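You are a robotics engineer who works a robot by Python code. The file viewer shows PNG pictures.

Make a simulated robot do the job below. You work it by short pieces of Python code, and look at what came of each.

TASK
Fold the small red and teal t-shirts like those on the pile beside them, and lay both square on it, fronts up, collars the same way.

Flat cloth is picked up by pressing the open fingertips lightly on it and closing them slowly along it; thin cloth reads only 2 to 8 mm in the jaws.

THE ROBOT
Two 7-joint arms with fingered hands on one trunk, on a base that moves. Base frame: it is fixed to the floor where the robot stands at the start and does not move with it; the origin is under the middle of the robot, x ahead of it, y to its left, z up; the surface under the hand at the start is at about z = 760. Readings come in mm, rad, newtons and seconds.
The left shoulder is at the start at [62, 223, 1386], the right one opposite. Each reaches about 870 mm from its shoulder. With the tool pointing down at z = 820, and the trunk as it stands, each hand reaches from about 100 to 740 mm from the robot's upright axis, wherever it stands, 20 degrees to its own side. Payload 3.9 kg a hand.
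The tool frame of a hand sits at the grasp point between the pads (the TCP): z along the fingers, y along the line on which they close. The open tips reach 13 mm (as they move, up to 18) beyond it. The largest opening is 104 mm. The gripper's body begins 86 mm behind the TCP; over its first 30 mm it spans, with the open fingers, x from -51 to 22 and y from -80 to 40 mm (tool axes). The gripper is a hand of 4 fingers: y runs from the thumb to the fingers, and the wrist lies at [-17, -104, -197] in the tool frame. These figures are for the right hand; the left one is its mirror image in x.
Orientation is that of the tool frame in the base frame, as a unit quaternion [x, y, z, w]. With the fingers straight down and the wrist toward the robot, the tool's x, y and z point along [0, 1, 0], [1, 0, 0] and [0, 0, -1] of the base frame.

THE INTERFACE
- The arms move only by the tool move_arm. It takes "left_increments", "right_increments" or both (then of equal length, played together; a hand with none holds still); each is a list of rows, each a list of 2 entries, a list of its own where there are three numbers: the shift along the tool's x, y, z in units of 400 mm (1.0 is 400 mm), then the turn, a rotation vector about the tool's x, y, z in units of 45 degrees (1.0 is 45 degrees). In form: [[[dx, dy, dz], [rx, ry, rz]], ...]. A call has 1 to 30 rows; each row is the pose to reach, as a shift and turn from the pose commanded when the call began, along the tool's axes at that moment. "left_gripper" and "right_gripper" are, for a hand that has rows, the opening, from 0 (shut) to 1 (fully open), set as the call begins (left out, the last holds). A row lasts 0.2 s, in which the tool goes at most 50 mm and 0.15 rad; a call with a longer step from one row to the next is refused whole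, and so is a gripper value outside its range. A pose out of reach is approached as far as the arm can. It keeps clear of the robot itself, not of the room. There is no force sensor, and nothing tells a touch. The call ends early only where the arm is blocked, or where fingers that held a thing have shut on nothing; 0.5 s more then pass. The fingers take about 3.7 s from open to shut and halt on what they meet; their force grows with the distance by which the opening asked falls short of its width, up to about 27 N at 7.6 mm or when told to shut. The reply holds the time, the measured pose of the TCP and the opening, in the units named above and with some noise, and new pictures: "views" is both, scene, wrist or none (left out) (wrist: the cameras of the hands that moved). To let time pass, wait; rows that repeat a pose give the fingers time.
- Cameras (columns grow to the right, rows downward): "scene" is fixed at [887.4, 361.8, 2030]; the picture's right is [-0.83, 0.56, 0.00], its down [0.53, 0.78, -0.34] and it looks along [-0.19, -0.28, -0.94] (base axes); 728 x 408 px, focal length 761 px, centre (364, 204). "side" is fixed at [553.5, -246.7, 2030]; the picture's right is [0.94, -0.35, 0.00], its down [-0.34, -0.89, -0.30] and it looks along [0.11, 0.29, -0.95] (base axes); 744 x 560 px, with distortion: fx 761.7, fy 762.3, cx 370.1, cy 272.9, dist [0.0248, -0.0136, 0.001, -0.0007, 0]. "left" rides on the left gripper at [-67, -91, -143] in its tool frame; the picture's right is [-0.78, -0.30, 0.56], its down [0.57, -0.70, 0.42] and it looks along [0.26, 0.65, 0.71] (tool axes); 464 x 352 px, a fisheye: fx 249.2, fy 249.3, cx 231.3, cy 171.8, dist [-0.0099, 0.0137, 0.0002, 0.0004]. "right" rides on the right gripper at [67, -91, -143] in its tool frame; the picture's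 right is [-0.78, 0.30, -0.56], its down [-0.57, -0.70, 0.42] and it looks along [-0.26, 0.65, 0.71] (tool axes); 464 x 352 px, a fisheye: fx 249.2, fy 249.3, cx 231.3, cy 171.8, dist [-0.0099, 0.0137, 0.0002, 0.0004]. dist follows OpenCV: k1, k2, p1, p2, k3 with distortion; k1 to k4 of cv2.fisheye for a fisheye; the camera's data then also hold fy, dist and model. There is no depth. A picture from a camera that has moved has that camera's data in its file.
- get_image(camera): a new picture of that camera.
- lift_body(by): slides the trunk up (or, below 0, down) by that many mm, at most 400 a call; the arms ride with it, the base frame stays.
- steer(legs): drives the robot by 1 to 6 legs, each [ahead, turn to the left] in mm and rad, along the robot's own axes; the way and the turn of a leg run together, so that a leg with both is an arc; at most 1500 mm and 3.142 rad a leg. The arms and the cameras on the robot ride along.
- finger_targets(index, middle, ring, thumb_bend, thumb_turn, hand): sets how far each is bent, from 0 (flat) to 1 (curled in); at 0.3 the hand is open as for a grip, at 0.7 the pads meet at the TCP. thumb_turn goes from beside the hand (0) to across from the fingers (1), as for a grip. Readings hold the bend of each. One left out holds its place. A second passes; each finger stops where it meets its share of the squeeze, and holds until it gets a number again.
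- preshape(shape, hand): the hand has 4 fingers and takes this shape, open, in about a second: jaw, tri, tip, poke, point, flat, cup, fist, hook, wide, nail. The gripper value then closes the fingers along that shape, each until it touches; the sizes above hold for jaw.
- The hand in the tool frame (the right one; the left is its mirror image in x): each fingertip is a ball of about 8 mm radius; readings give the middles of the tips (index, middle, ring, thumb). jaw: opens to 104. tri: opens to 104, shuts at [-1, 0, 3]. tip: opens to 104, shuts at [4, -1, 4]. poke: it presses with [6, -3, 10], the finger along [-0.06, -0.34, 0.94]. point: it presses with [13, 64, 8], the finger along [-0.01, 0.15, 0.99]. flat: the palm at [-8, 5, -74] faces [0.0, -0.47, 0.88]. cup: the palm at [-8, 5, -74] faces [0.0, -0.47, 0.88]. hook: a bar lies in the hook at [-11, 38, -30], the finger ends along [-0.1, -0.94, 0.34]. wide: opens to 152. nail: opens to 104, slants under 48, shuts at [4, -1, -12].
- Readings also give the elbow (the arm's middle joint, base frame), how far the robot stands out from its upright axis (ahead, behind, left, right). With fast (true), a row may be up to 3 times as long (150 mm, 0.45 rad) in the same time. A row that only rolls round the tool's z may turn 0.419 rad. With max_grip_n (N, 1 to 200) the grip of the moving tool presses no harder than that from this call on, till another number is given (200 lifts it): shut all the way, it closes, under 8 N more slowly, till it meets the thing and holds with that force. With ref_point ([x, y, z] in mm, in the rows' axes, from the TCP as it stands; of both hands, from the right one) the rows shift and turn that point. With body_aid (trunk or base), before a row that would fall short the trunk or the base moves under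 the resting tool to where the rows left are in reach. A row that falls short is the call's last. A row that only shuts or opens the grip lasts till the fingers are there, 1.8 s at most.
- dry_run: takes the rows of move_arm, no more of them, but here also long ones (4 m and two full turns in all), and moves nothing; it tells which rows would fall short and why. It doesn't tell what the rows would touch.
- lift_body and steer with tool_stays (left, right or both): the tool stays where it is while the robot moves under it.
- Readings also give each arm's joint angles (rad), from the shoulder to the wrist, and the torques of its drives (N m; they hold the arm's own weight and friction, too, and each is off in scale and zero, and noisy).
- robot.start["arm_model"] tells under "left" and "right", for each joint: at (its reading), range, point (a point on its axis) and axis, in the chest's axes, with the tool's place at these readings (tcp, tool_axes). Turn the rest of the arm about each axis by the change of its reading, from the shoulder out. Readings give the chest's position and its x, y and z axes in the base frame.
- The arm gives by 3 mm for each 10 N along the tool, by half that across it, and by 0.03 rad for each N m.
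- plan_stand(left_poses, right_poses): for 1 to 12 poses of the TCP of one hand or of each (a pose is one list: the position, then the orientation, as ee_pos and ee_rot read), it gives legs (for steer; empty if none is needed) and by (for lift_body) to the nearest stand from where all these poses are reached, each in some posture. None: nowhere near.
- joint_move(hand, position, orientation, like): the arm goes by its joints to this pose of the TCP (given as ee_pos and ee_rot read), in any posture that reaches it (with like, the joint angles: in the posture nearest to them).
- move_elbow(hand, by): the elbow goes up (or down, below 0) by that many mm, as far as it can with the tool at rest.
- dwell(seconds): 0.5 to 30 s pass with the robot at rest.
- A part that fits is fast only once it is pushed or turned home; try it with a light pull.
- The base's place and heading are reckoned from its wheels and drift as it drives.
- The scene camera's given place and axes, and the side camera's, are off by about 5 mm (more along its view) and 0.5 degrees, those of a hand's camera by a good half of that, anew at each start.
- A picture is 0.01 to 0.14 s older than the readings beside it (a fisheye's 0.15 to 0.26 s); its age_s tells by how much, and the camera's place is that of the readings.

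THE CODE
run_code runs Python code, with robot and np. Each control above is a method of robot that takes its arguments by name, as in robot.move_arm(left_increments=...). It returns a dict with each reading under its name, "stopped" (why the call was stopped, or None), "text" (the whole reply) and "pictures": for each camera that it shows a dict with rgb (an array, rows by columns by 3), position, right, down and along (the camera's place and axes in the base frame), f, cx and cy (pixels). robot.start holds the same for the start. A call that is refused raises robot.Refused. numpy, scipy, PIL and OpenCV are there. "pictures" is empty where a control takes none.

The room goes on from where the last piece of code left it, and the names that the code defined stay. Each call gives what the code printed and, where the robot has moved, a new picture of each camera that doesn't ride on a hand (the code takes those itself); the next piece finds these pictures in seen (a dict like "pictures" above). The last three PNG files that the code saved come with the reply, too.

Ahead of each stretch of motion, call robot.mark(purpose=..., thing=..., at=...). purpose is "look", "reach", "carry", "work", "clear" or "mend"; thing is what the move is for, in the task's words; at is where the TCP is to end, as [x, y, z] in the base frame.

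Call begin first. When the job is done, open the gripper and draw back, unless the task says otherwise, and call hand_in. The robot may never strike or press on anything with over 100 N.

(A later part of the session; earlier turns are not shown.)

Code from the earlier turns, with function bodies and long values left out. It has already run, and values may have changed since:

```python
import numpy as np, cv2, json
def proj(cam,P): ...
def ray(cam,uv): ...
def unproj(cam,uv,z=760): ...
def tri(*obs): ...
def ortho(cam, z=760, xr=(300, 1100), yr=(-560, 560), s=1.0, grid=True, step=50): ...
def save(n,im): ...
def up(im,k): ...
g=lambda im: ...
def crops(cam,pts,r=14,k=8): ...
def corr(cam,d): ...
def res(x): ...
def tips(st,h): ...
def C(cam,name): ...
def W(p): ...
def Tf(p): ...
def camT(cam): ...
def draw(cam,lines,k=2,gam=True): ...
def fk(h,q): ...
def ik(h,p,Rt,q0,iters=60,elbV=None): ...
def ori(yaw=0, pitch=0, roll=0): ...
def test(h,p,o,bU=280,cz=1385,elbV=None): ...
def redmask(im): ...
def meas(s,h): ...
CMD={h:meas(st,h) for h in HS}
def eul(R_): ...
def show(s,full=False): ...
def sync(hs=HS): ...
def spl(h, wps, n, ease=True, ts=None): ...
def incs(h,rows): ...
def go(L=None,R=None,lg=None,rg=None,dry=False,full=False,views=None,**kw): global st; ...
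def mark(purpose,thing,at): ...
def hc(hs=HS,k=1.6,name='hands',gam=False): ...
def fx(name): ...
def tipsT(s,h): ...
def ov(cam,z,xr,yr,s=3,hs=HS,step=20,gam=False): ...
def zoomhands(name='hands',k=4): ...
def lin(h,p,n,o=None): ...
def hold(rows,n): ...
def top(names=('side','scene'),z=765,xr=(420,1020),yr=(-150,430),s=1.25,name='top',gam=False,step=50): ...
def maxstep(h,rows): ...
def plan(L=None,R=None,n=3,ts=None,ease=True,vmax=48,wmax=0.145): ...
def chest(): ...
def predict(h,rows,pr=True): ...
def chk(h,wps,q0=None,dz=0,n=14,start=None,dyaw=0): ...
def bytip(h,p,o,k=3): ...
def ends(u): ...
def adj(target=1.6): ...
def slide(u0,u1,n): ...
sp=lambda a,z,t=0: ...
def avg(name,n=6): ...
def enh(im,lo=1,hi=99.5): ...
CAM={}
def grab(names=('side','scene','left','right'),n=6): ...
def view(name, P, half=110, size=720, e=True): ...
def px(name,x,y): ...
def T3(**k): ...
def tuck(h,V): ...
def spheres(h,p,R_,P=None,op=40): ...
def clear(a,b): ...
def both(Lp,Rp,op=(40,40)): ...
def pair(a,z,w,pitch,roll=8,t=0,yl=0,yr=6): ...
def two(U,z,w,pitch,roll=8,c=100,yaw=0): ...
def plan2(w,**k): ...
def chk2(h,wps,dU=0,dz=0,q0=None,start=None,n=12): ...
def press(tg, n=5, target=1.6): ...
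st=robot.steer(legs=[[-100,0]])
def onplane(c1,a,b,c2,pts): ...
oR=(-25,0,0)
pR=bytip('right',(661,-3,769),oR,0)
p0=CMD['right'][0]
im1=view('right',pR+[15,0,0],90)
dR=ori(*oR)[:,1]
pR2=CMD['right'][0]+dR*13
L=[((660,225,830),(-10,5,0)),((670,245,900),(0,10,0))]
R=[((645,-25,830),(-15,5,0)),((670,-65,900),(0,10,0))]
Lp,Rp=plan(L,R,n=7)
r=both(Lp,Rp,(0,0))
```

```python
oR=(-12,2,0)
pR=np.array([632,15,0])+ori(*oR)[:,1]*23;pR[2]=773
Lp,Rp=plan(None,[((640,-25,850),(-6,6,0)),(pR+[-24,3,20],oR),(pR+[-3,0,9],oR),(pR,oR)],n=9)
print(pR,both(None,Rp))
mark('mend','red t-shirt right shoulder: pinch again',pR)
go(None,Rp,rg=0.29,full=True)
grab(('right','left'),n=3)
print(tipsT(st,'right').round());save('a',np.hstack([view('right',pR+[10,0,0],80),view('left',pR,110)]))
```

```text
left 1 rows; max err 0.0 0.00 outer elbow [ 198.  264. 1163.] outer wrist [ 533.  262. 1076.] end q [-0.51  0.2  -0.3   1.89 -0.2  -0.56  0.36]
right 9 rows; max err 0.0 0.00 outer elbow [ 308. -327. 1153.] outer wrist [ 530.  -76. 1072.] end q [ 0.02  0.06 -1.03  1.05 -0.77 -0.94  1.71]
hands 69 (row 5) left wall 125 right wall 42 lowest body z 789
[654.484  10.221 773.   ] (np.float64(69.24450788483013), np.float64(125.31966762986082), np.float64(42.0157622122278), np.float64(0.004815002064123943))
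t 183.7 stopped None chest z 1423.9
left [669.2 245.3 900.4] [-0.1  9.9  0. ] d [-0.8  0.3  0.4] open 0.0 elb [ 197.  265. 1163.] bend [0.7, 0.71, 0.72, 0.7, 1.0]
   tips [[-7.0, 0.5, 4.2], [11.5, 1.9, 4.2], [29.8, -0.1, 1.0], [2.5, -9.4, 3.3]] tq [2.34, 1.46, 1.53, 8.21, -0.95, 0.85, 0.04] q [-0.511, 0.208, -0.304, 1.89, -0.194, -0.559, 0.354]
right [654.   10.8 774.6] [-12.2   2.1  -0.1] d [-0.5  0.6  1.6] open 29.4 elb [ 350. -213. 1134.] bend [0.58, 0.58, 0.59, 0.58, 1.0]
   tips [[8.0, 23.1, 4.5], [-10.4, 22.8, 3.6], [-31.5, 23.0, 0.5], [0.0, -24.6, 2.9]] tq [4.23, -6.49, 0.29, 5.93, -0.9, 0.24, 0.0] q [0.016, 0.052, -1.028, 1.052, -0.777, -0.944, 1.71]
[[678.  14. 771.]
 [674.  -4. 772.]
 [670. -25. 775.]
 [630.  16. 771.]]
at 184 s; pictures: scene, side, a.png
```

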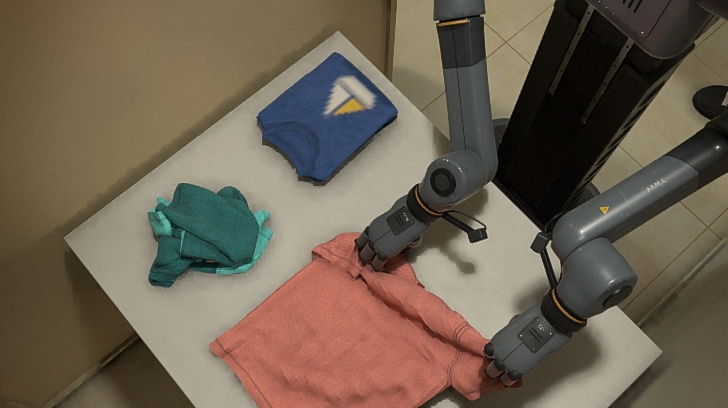

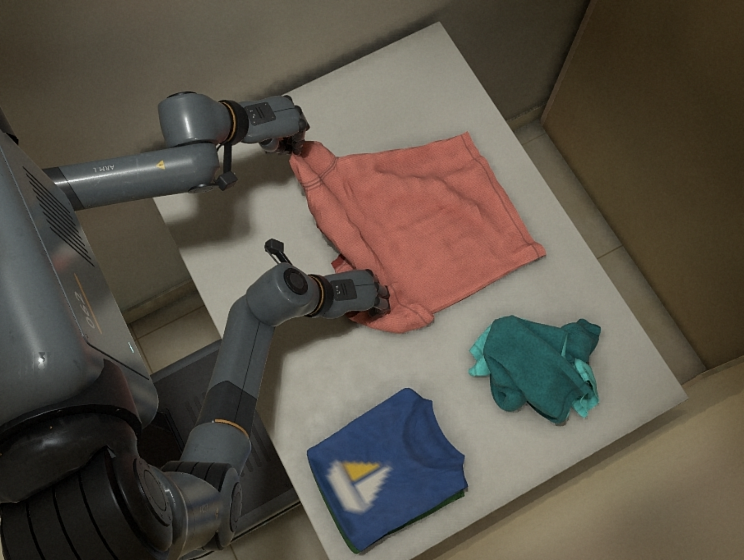

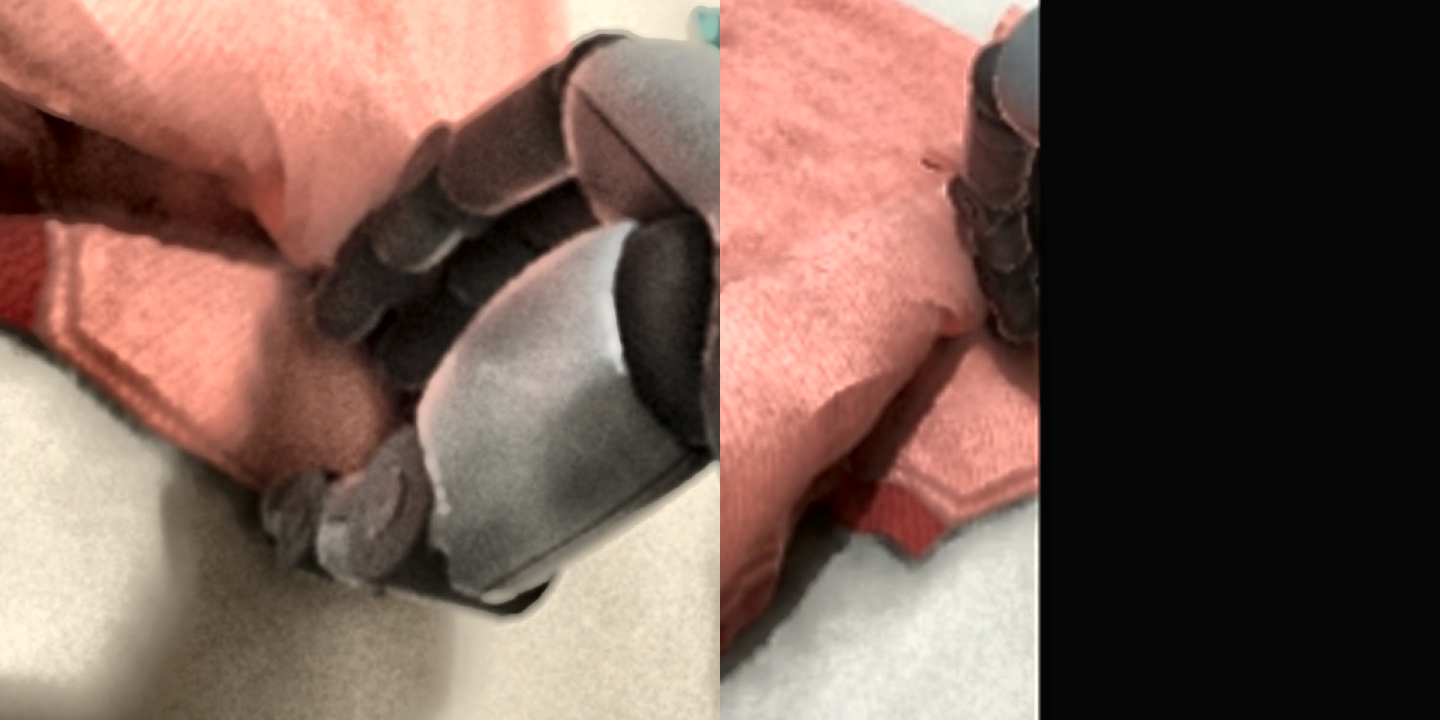

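```python
dR=ori(*oR)[:,1]*[1,1,0]
pR2=CMD['right'][0]+dR*7;pR2[2]=772.5
mark('work','red t-shirt: pinch right shoulder',pR2)
go(None,hold(lin('right',pR2,5),2),rg=0,full=True)
grab(('right',),n=2);im1=view('right',pR+[10,0,0],80);save('a',im1)
```

```text
t 185.6 stopped None chest z 1423.8
left [669.6 245.4 901.2] [-0.1  9.9  0. ] d [-0.4  0.4  1.2] open 0.0 elb [ 197.  265. 1163.] bend [0.7, 0.71, 0.72, 0.7, 1.0]
   tips [[-7.0, 0.5, 4.2], [11.5, 1.9, 4.2], [29.8, -0.1, 1.0], [2.5, -9.4, 3.3]] tq [2.04, 0.98, 1.47, 8.3, -0.96, 0.84, 0.04] q [-0.513, 0.209, -0.304, 1.894, -0.194, -0.56, 0.354]
right [662.    9.8 774.5] [-12.2   2.    0. ] d [0.7 1.  2. ] open 0.0 elb [ 354. -212. 1134.] bend [0.7, 0.71, 0.72, 0.7, 1.0]
   tips [[6.6, 2.1, 4.2], [-10.8, 3.6, 3.6], [-29.1, -0.1, 0.4], [-2.3, -10.4, 2.6]] tq [3.45, -5.69, 0.57, 5.21, -0.41, -0.04, -0.05] q [0.031, 0.049, -1.019, 1.038, -0.768, -0.935, 1.705]
at 186 s; pictures: scene, side, a.png
```

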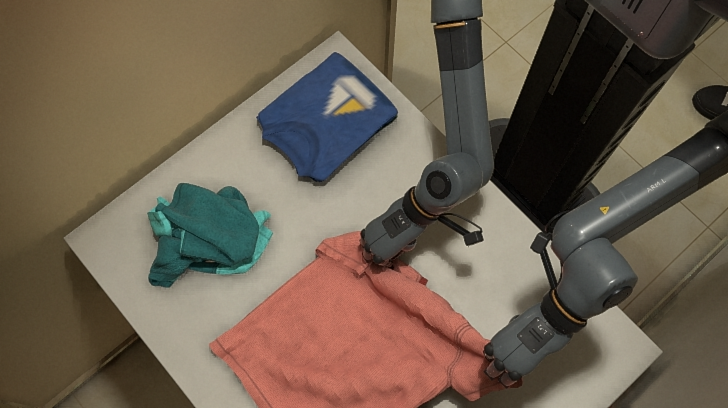

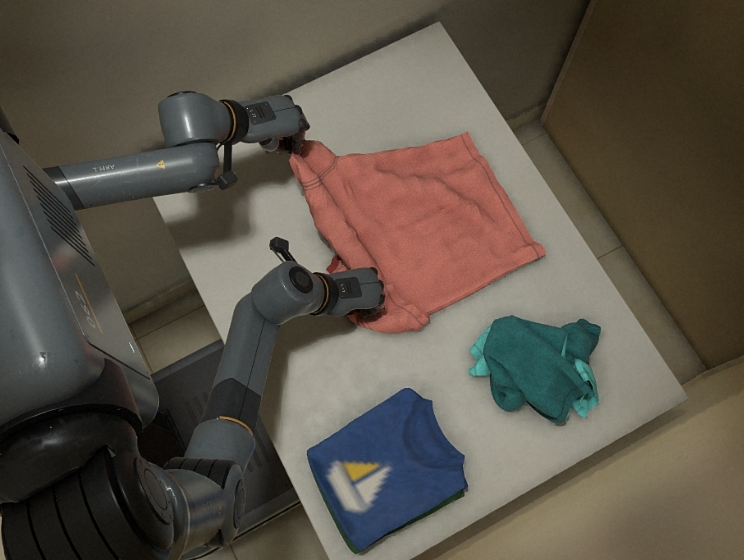

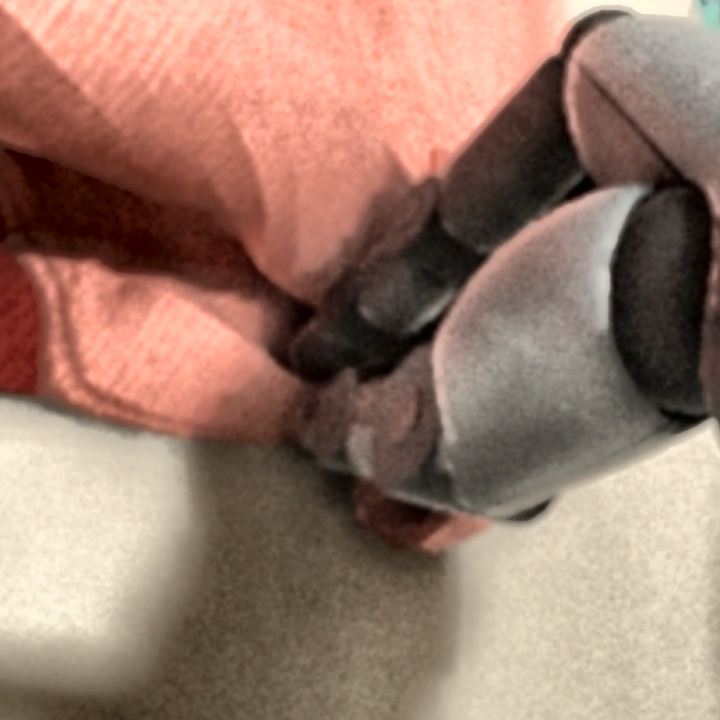

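```python
L=[((668,246,905),(0,10,0)),((690,248,930),(0,12,0)),((800,250,1090),(0,22,0)),((930,250,1205),(0,30,0))]
R=[((660,-10,835),(-8,6,0)),((690,-52,930),(0,12,0)),((800,-58,1090),(0,22,0)),((930,-60,1205),(0,30,0))]
Lp,Rp=plan(L,R,n=16,ts=[0.14,0.32,0.68,1]);r=both(Lp,Rp,(0,0));print(r)
if r[0]>10 and r[1]>10 and r[2]>10 and r[3]<2:
    mark('mend','red t-shirt: hang it by the shoulders',(930,-60,1205))
    go(Lp,Rp,full=True)
    grab(n=3);P=(930,95,980)
    save('a',np.hstack([view('side',P,280),view('scene',P,280)]))
    hc()
```

```text
left 16 rows; max err 0.0 0.00 outer elbow [ 403.  305. 1156.] outer wrist [ 714.  267. 1306.] end q [ 0.27  0.32 -0.16  1.88  0.01 -0.95  0.37]
right 16 rows; max err 0.0 0.00 outer elbow [ 330. -324. 1151.] outer wrist [ 741.  -77. 1323.] end q [ 0.5   0.35 -0.65  1.76 -0.3  -1.13  0.96]
hands 77 (row 2) left wall 84 right wall 45 lowest body z 797
(np.float64(77.18702391738208), np.float64(84.38962430734296), np.float64(45.29142554544649), np.float64(0.015035635455285502))
t 189.9 stopped None chest z 1423.0
left [ 929.3  249.  1205.6] [-0.3 30.   0.2] d [-0.7 -1.   0.6] open 0.0 elb [ 433.  304. 1165.] bend [0.71, 0.71, 0.72, 0.7, 1.0]
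   tips [[-7.0, 0.5, 4.2], [11.5, 1.9, 4.2], [29.8, -0.1, 1.0], [2.5, -9.4, 3.3]] tq [12.87, 3.14, 3.9, 7.84, -1.19, 1.04, 0.03] q [0.267, 0.316, -0.159, 1.888, 0.012, -0.958, 0.37]
right [ 929.9  -60.  1205.3] [-0.  30.   0.2] d [-0.1 -0.   0.3] open 0.0 elb [ 503. -294. 1196.] bend [0.7, 0.71, 0.72, 0.7, 1.0]
   tips [[6.6, 2.1, 4.2], [-10.8, 3.6, 3.6], [-29.0, 0.1, 0.1], [-1.8, -9.4, 3.5]] tq [11.02, 1.26, 8.53, 7.05, -1.63, 0.71, -0.06] q [0.511, 0.374, -0.67, 1.772, -0.286, -1.134, 0.977]
at 192 s; pictures: scene, side, a.png, hands.png
```

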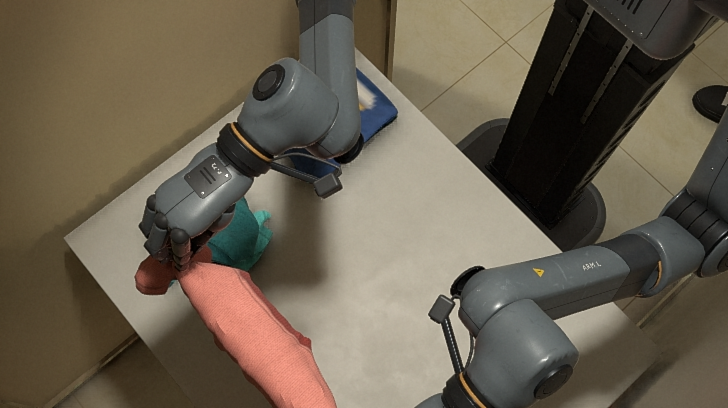

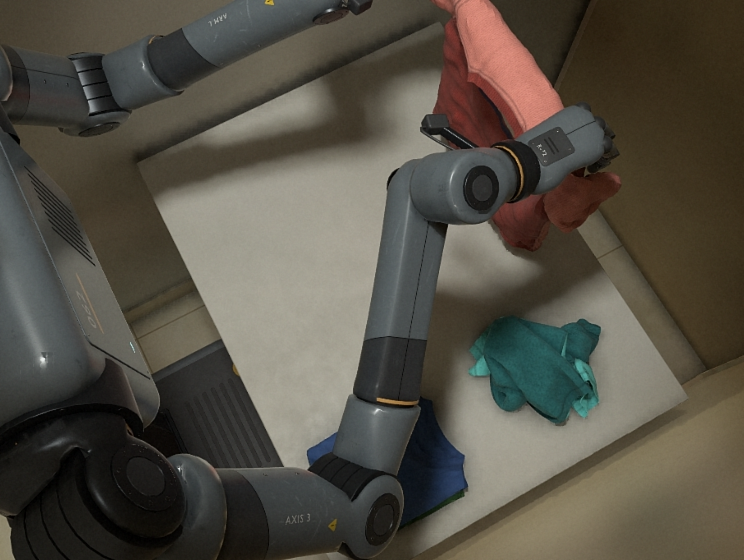

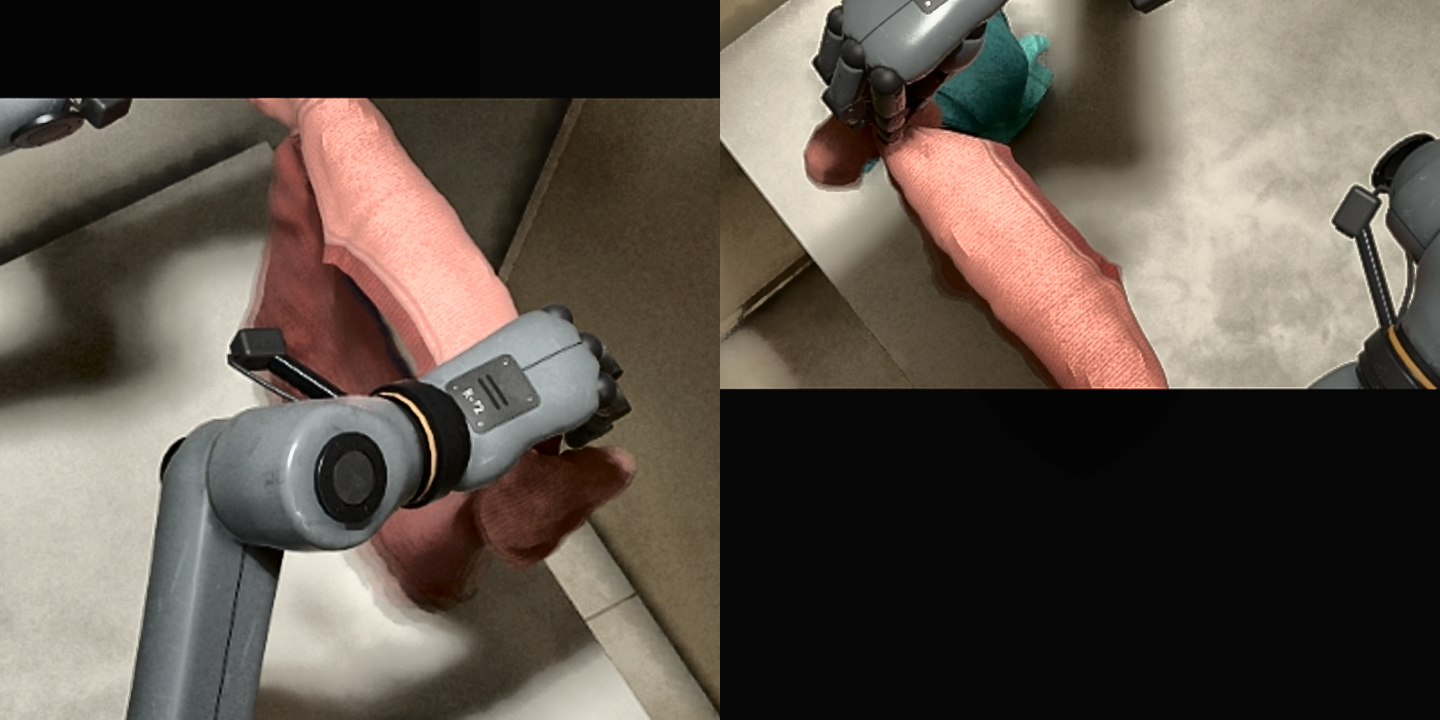

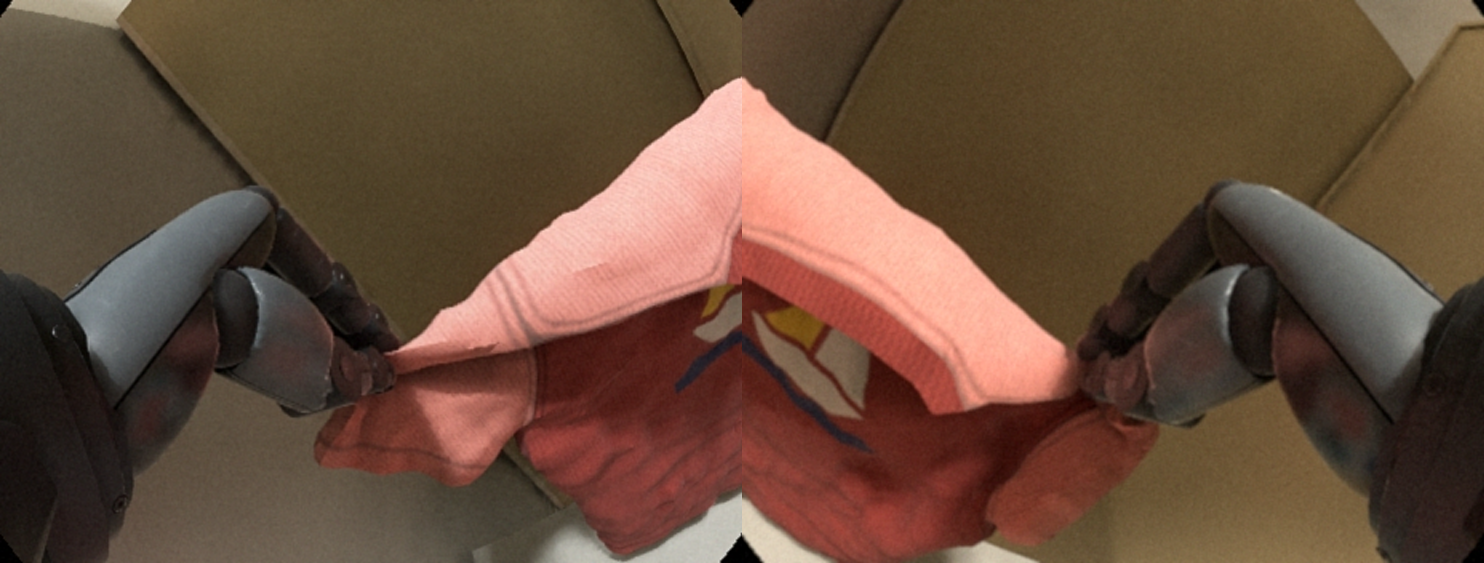

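```python
import time
time.sleep(2.5)
grab(n=2);P=(930,95,900)
save('a',np.hstack([g(view('side',P,240)),g(view('scene',P,240))]))
save('b',np.hstack([g(view('left',(930,150,900),300)),g(view('right',(930,50,900),300))]))
```

```text
at 197 s; pictures: a.png, b.png
```

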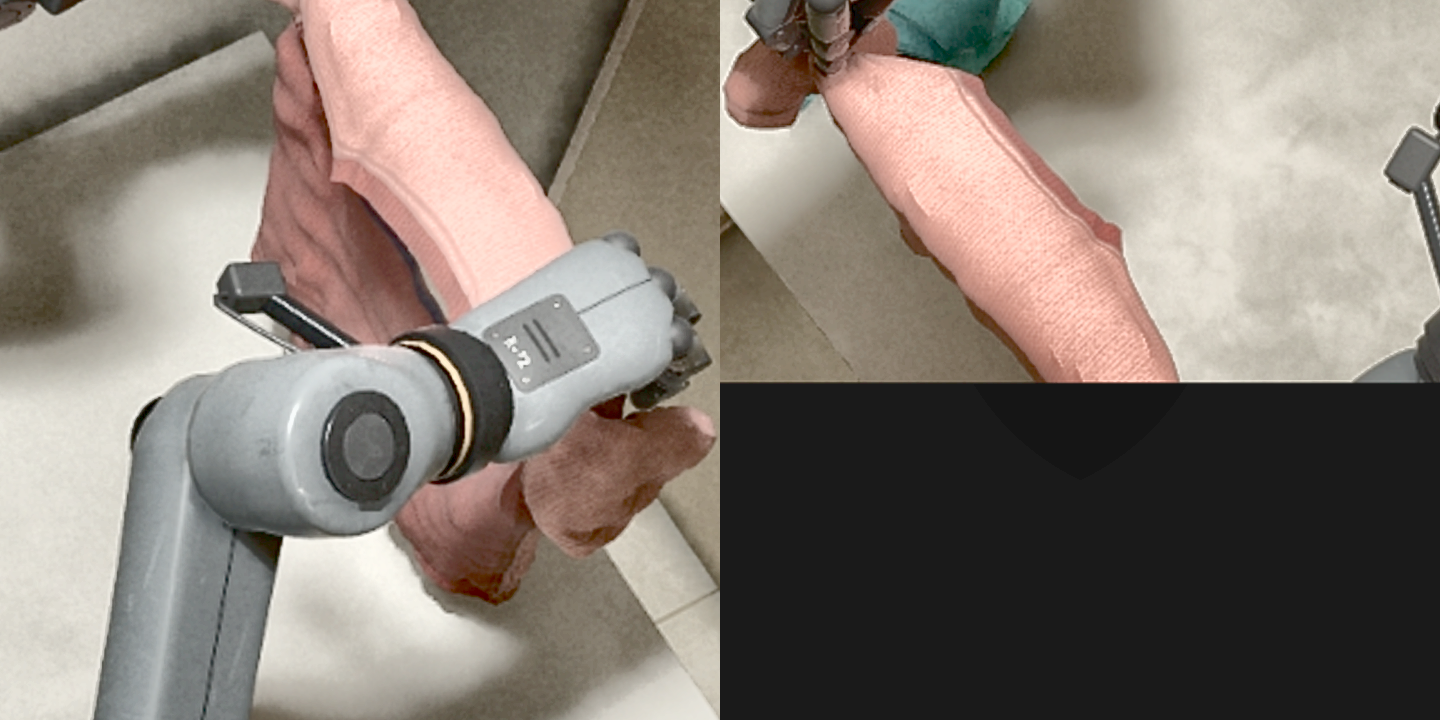

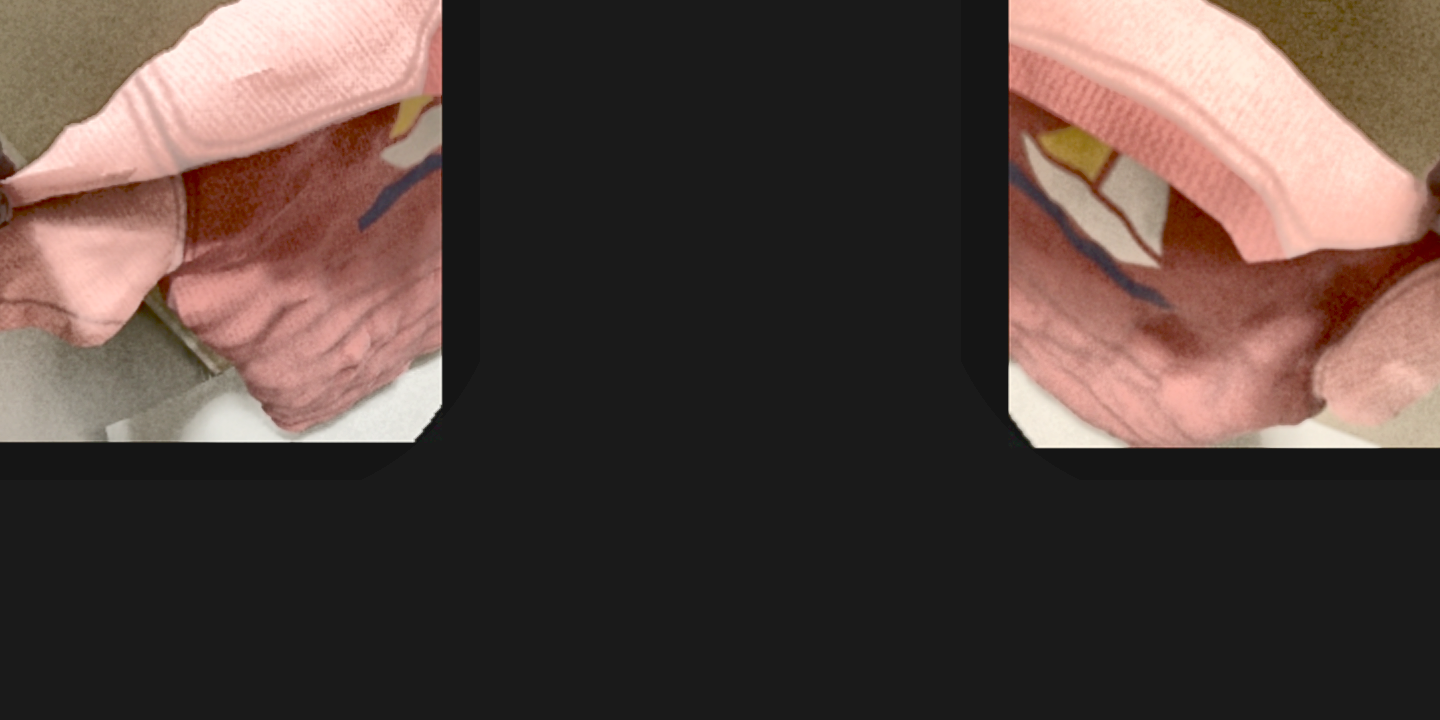

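```python
view('side',(930,95,900),240);view('left',(930,150,900),300);view('right',(930,50,900),300)
def atz(name,xy,z):
    o,d=ray(*px(name,*xy));return (o+d*(z-o[2])/d[2]).round()
def atU(name,xy,U):
    o,d=ray(*px(name,*xy));return (o+d*(U-o[0])/d[0]).round()
print(T3(side=(253,252),left=(295,432)))
for p in [(253,252),(395,520),(445,590),(500,602),(530,560),(280,40)]: print(p,atz('side',p,820),atU('side',p,930))
print(atU('left',(165,280),930),atU('right',(1325,400),930))
```

```text
(array([923.652, 218.834, 851.551]), array([0.9, 0.9]))
(253, 252) [936. 233. 820.] [930. 226. 836.]
(395, 520) [919.  10. 820.] [930.  19. 788.]
(445, 590) [923. -49. 820.] [930. -45. 799.]
(500, 602) [951. -74. 820.] [930. -85. 878.]
(530, 560) [984. -58. 820.] [930. -88. 960.]
(280, 40) [1040.  376.  820.] [ 930.  231. 1073.]
[ 930.  222. 1109.] [ 930.  -93. 1032.]
at 197 s; pictures: none, as the robot has not moved
```

```python
R=[((965,-72,1182),(0,30,0)),((955,-80,1140),(0,30,0)),((790,-80,990),(0,28,0)),((630,-80,860),(0,22,0)),((568,-80,822),(0,18,0))]
L=[((965,243,1160),(0,30,0)),((957,238,1112),(0,30,0)),((797,238,965),(0,28,0)),((650,238,848),(0,22,0)),((596,238,815),(0,18,0))]
Lp,Rp=plan(L,R,n=18);r=both(Lp,Rp,(0,0));print(r)
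if r[0]>10 and r[1]>10 and r[2]>10 and r[3]<2:
    mark('mend','red t-shirt: lay it flat, face down',(568,-80,822))
    go(Lp,Rp)
    top(z=768,xr=(460,1020),yr=(-180,340),s=1.35)
    hc()
```

```text
left 18 rows; max err 0.0 0.00 outer elbow [ 439.  301. 1166.] outer wrist [ 751.  266. 1316.] end q [-0.67 -0.02 -0.19  1.57 -0.42  0.02  0.34]
right 18 rows; max err 0.0 0.00 outer elbow [ 252. -330. 1163.] outer wrist [408. -97. 977.] end q [-0.34  0.47 -1.    1.48 -1.36 -0.79  1.96]
hands 130 (row 0) left wall 88 right wall 40 lowest body z 824
(np.float64(129.97234084057416), np.float64(87.7399785359429), np.float64(39.74963123044415), np.float64(0.005581391291931603))
t 200.7 stopped None chest z 1423.3
left [594.9 237.9 815.7] [-0.2 18.2  0.3] d [-1.1 -0.1  0.7] open 0.0 elb [ 166.  194. 1177.] bend [0.7, 0.71, 0.72, 0.7, 1.0]
right [567.6 -79.7 822.5] [-0.1 18.  -0.1] d [-0.4  0.3  0.5] open 0.0 elb [ 243. -329. 1166.] bend [0.7, 0.71, 0.72, 0.7, 1.0]
at 202 s; pictures: scene, side, top.png, hands.png
```

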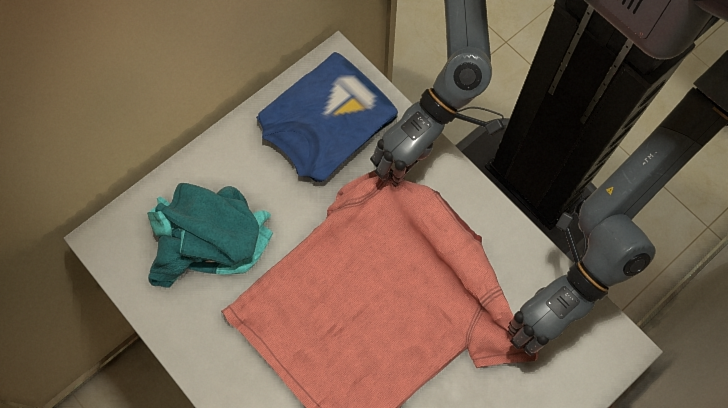

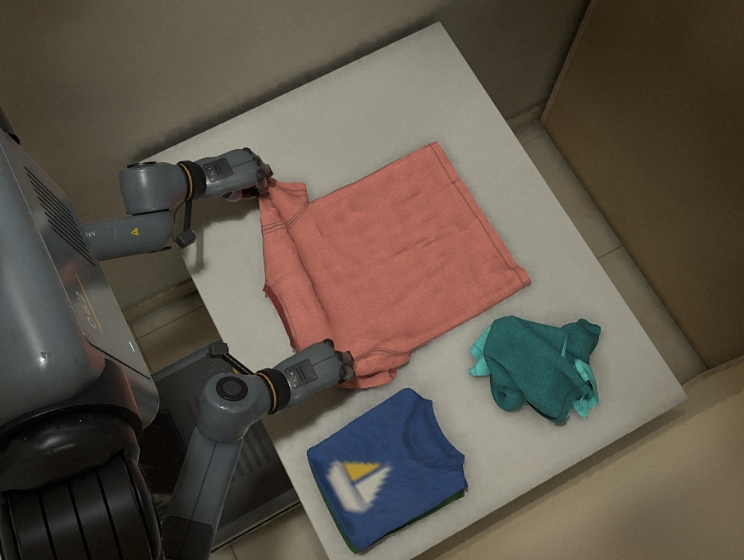

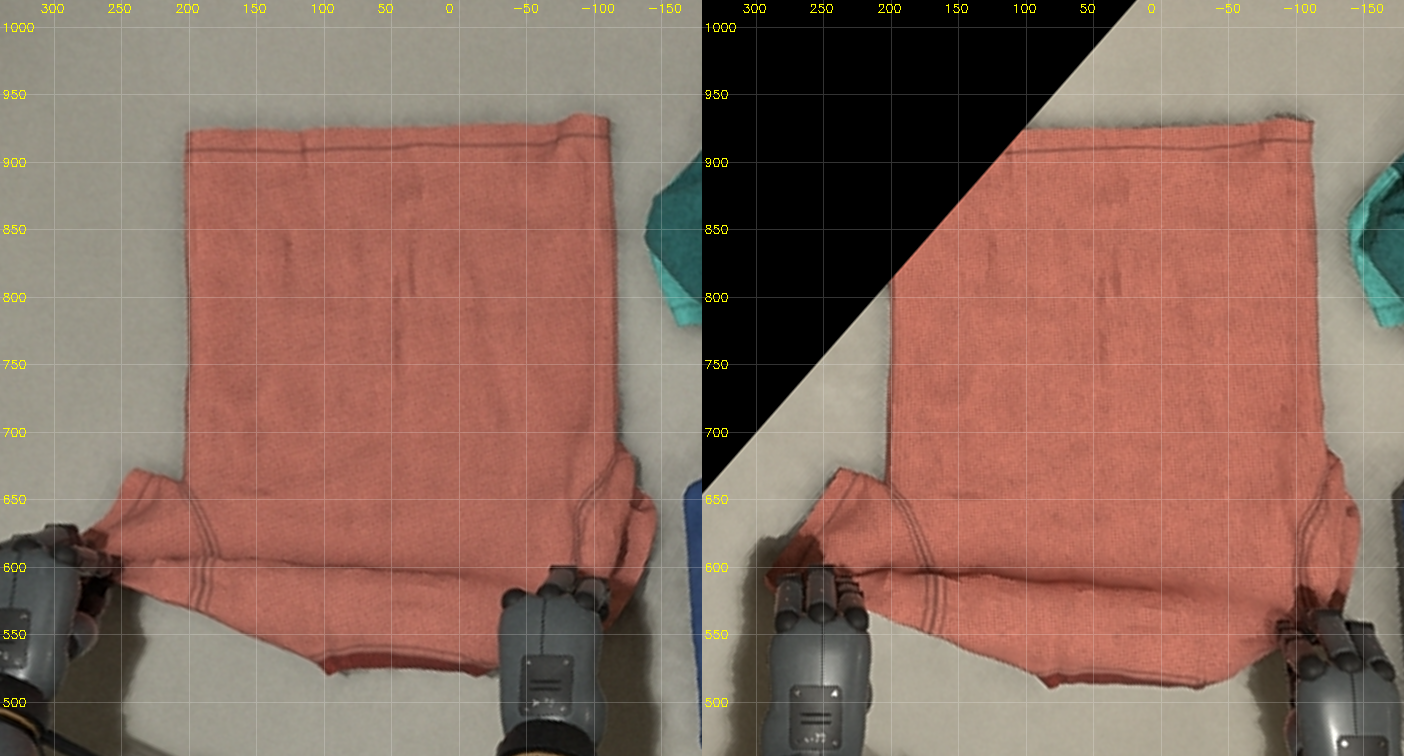

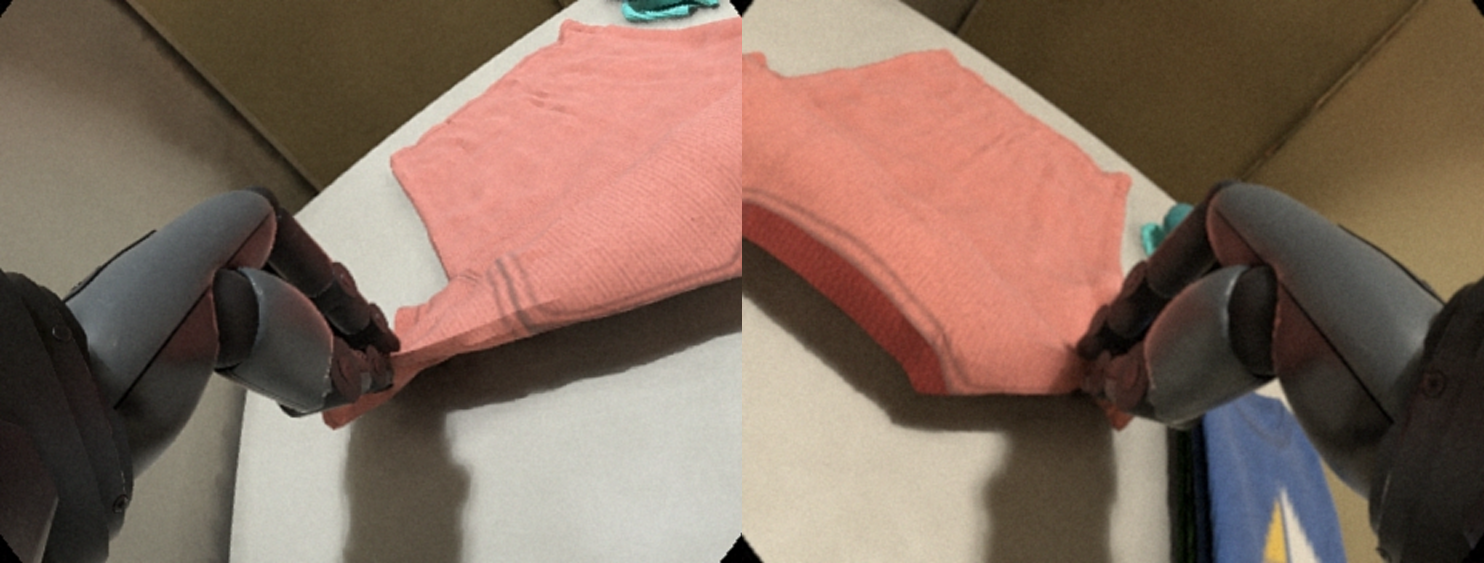

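```python
grab(n=4);P=(620,-120,790)
save('a',np.hstack([view('side',P,110),view('scene',P,110)]))
P=(915,-100,770)
save('b',np.hstack([view('side',P,80),view('scene',P,80)]))
```

```text
at 203 s; pictures: a.png, b.png
```

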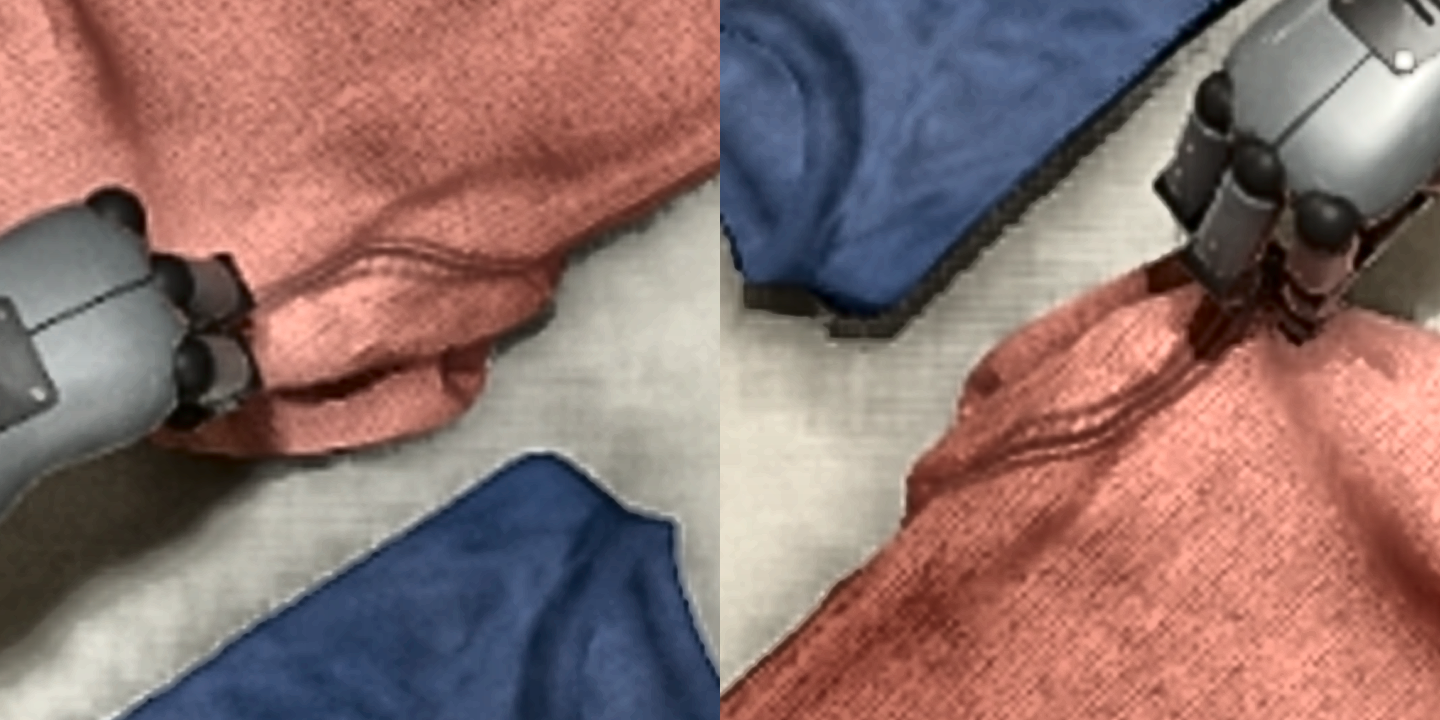

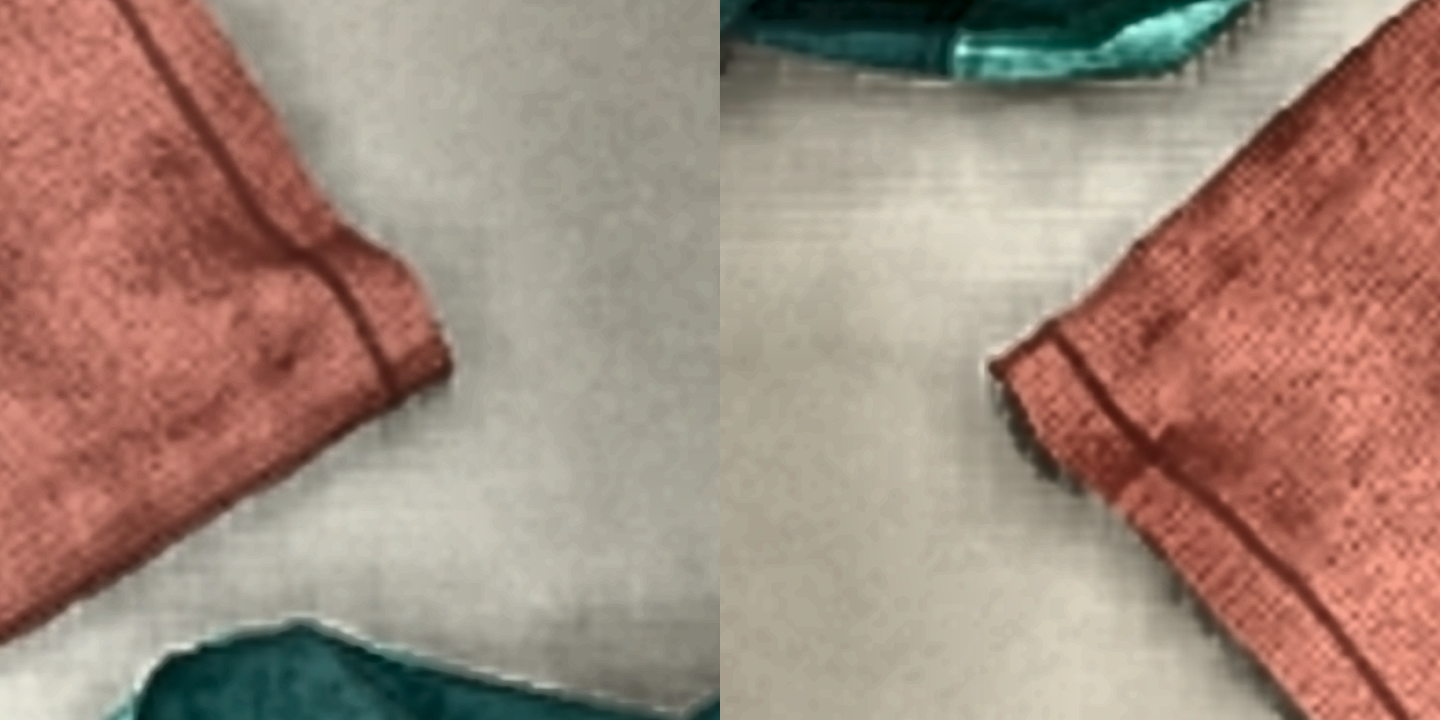

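```python
mark('mend','red t-shirt: set the shoulders down',(553,-80,786))
Lp,Rp=plan([((583,239,786),(0,14,0))],[((553,-81,786),(0,14,0))],n=3);both(Lp,Rp,(0,0));go(Lp,Rp)
mark('clear','red t-shirt',(553,-80,850))
Lp,Rp=plan([((584,239,787),(0,12,0)),((586,239,796),(0,10,0)),((596,239,855),(0,6,0))],[((554,-81,787),(0,12,0)),((556,-81,796),(0,10,0)),((580,-81,855),(5,6,0))],n=8,ts=[0.35,0.6,1],ease=False)
print(both(Lp,Rp));go(Lp,Rp,lg=0.38,rg=0.38)
top(z=768,xr=(460,1020),yr=(-180,340),s=1.35)
hc()
```

```text
left 3 rows; max err 0.0 0.00 outer elbow [ 175.  200. 1172.] outer wrist [434. 256. 952.] end q [-0.63 -0.02 -0.16  1.46 -0.62  0.03  0.53]
right 3 rows; max err 0.0 0.00 outer elbow [ 244. -328. 1165.] outer wrist [404. -98. 951.] end q [-0.32  0.44 -1.01  1.36 -1.34 -0.76  2.  ]
hands 139 (row 0) left wall 147 right wall 42 lowest body z 797
t 203.5 stopped None chest z 1423.3
left [581.5 238.5 786.5] [-0.2 14.1  0. ] d [-1.5 -0.5  0.5] open 0.0 elb [ 174.  200. 1172.] bend [0.71, 0.71, 0.72, 0.7, 1.0]
right [552.4 -80.7 786.1] [-0.1 14.3 -0.1] d [-0.6  0.3  0.1] open 0.0 elb [ 249. -319. 1160.] bend [0.7, 0.71, 0.72, 0.7, 1.0]
left 8 rows; max err 0.0 0.00 outer elbow [ 162.  293. 1188.] outer wrist [436. 256. 953.] end q [-0.63  0.34 -0.41  1.82 -0.41 -0.44  0.68]
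right 8 rows; max err 0.0 0.00 outer elbow [ 240. -340. 1172.] outer wrist [ 457. -109. 1040.] end q [-0.35  0.51 -0.95  1.74 -0.83 -0.77  1.37]
hands 140 (row 0) left wall 96 right wall 31 lowest body z 793
(np.float64(140.403821617291), np.float64(96.38997936483196), np.float64(31.13774172051704), np.float64(0.02025497341526298))
t 205.7 stopped None chest z 1423.6
left [595.  238.7 855.9] [-0.2  6.  -0.1] d [-1.  -0.3  0.9] open 38.2 elb [ 160.  289. 1189.] bend [0.55, 0.55, 0.54, 0.56, 1.0]
right [579.3 -80.1 855.9] [5.1 6.  0.1] d [-0.7  0.9  0.9] open 40.3 elb [ 243. -344. 1172.] bend [0.55, 0.55, 0.55, 0.54, 1.0]
at 206 s; pictures: scene, side, top.png, hands.png
```

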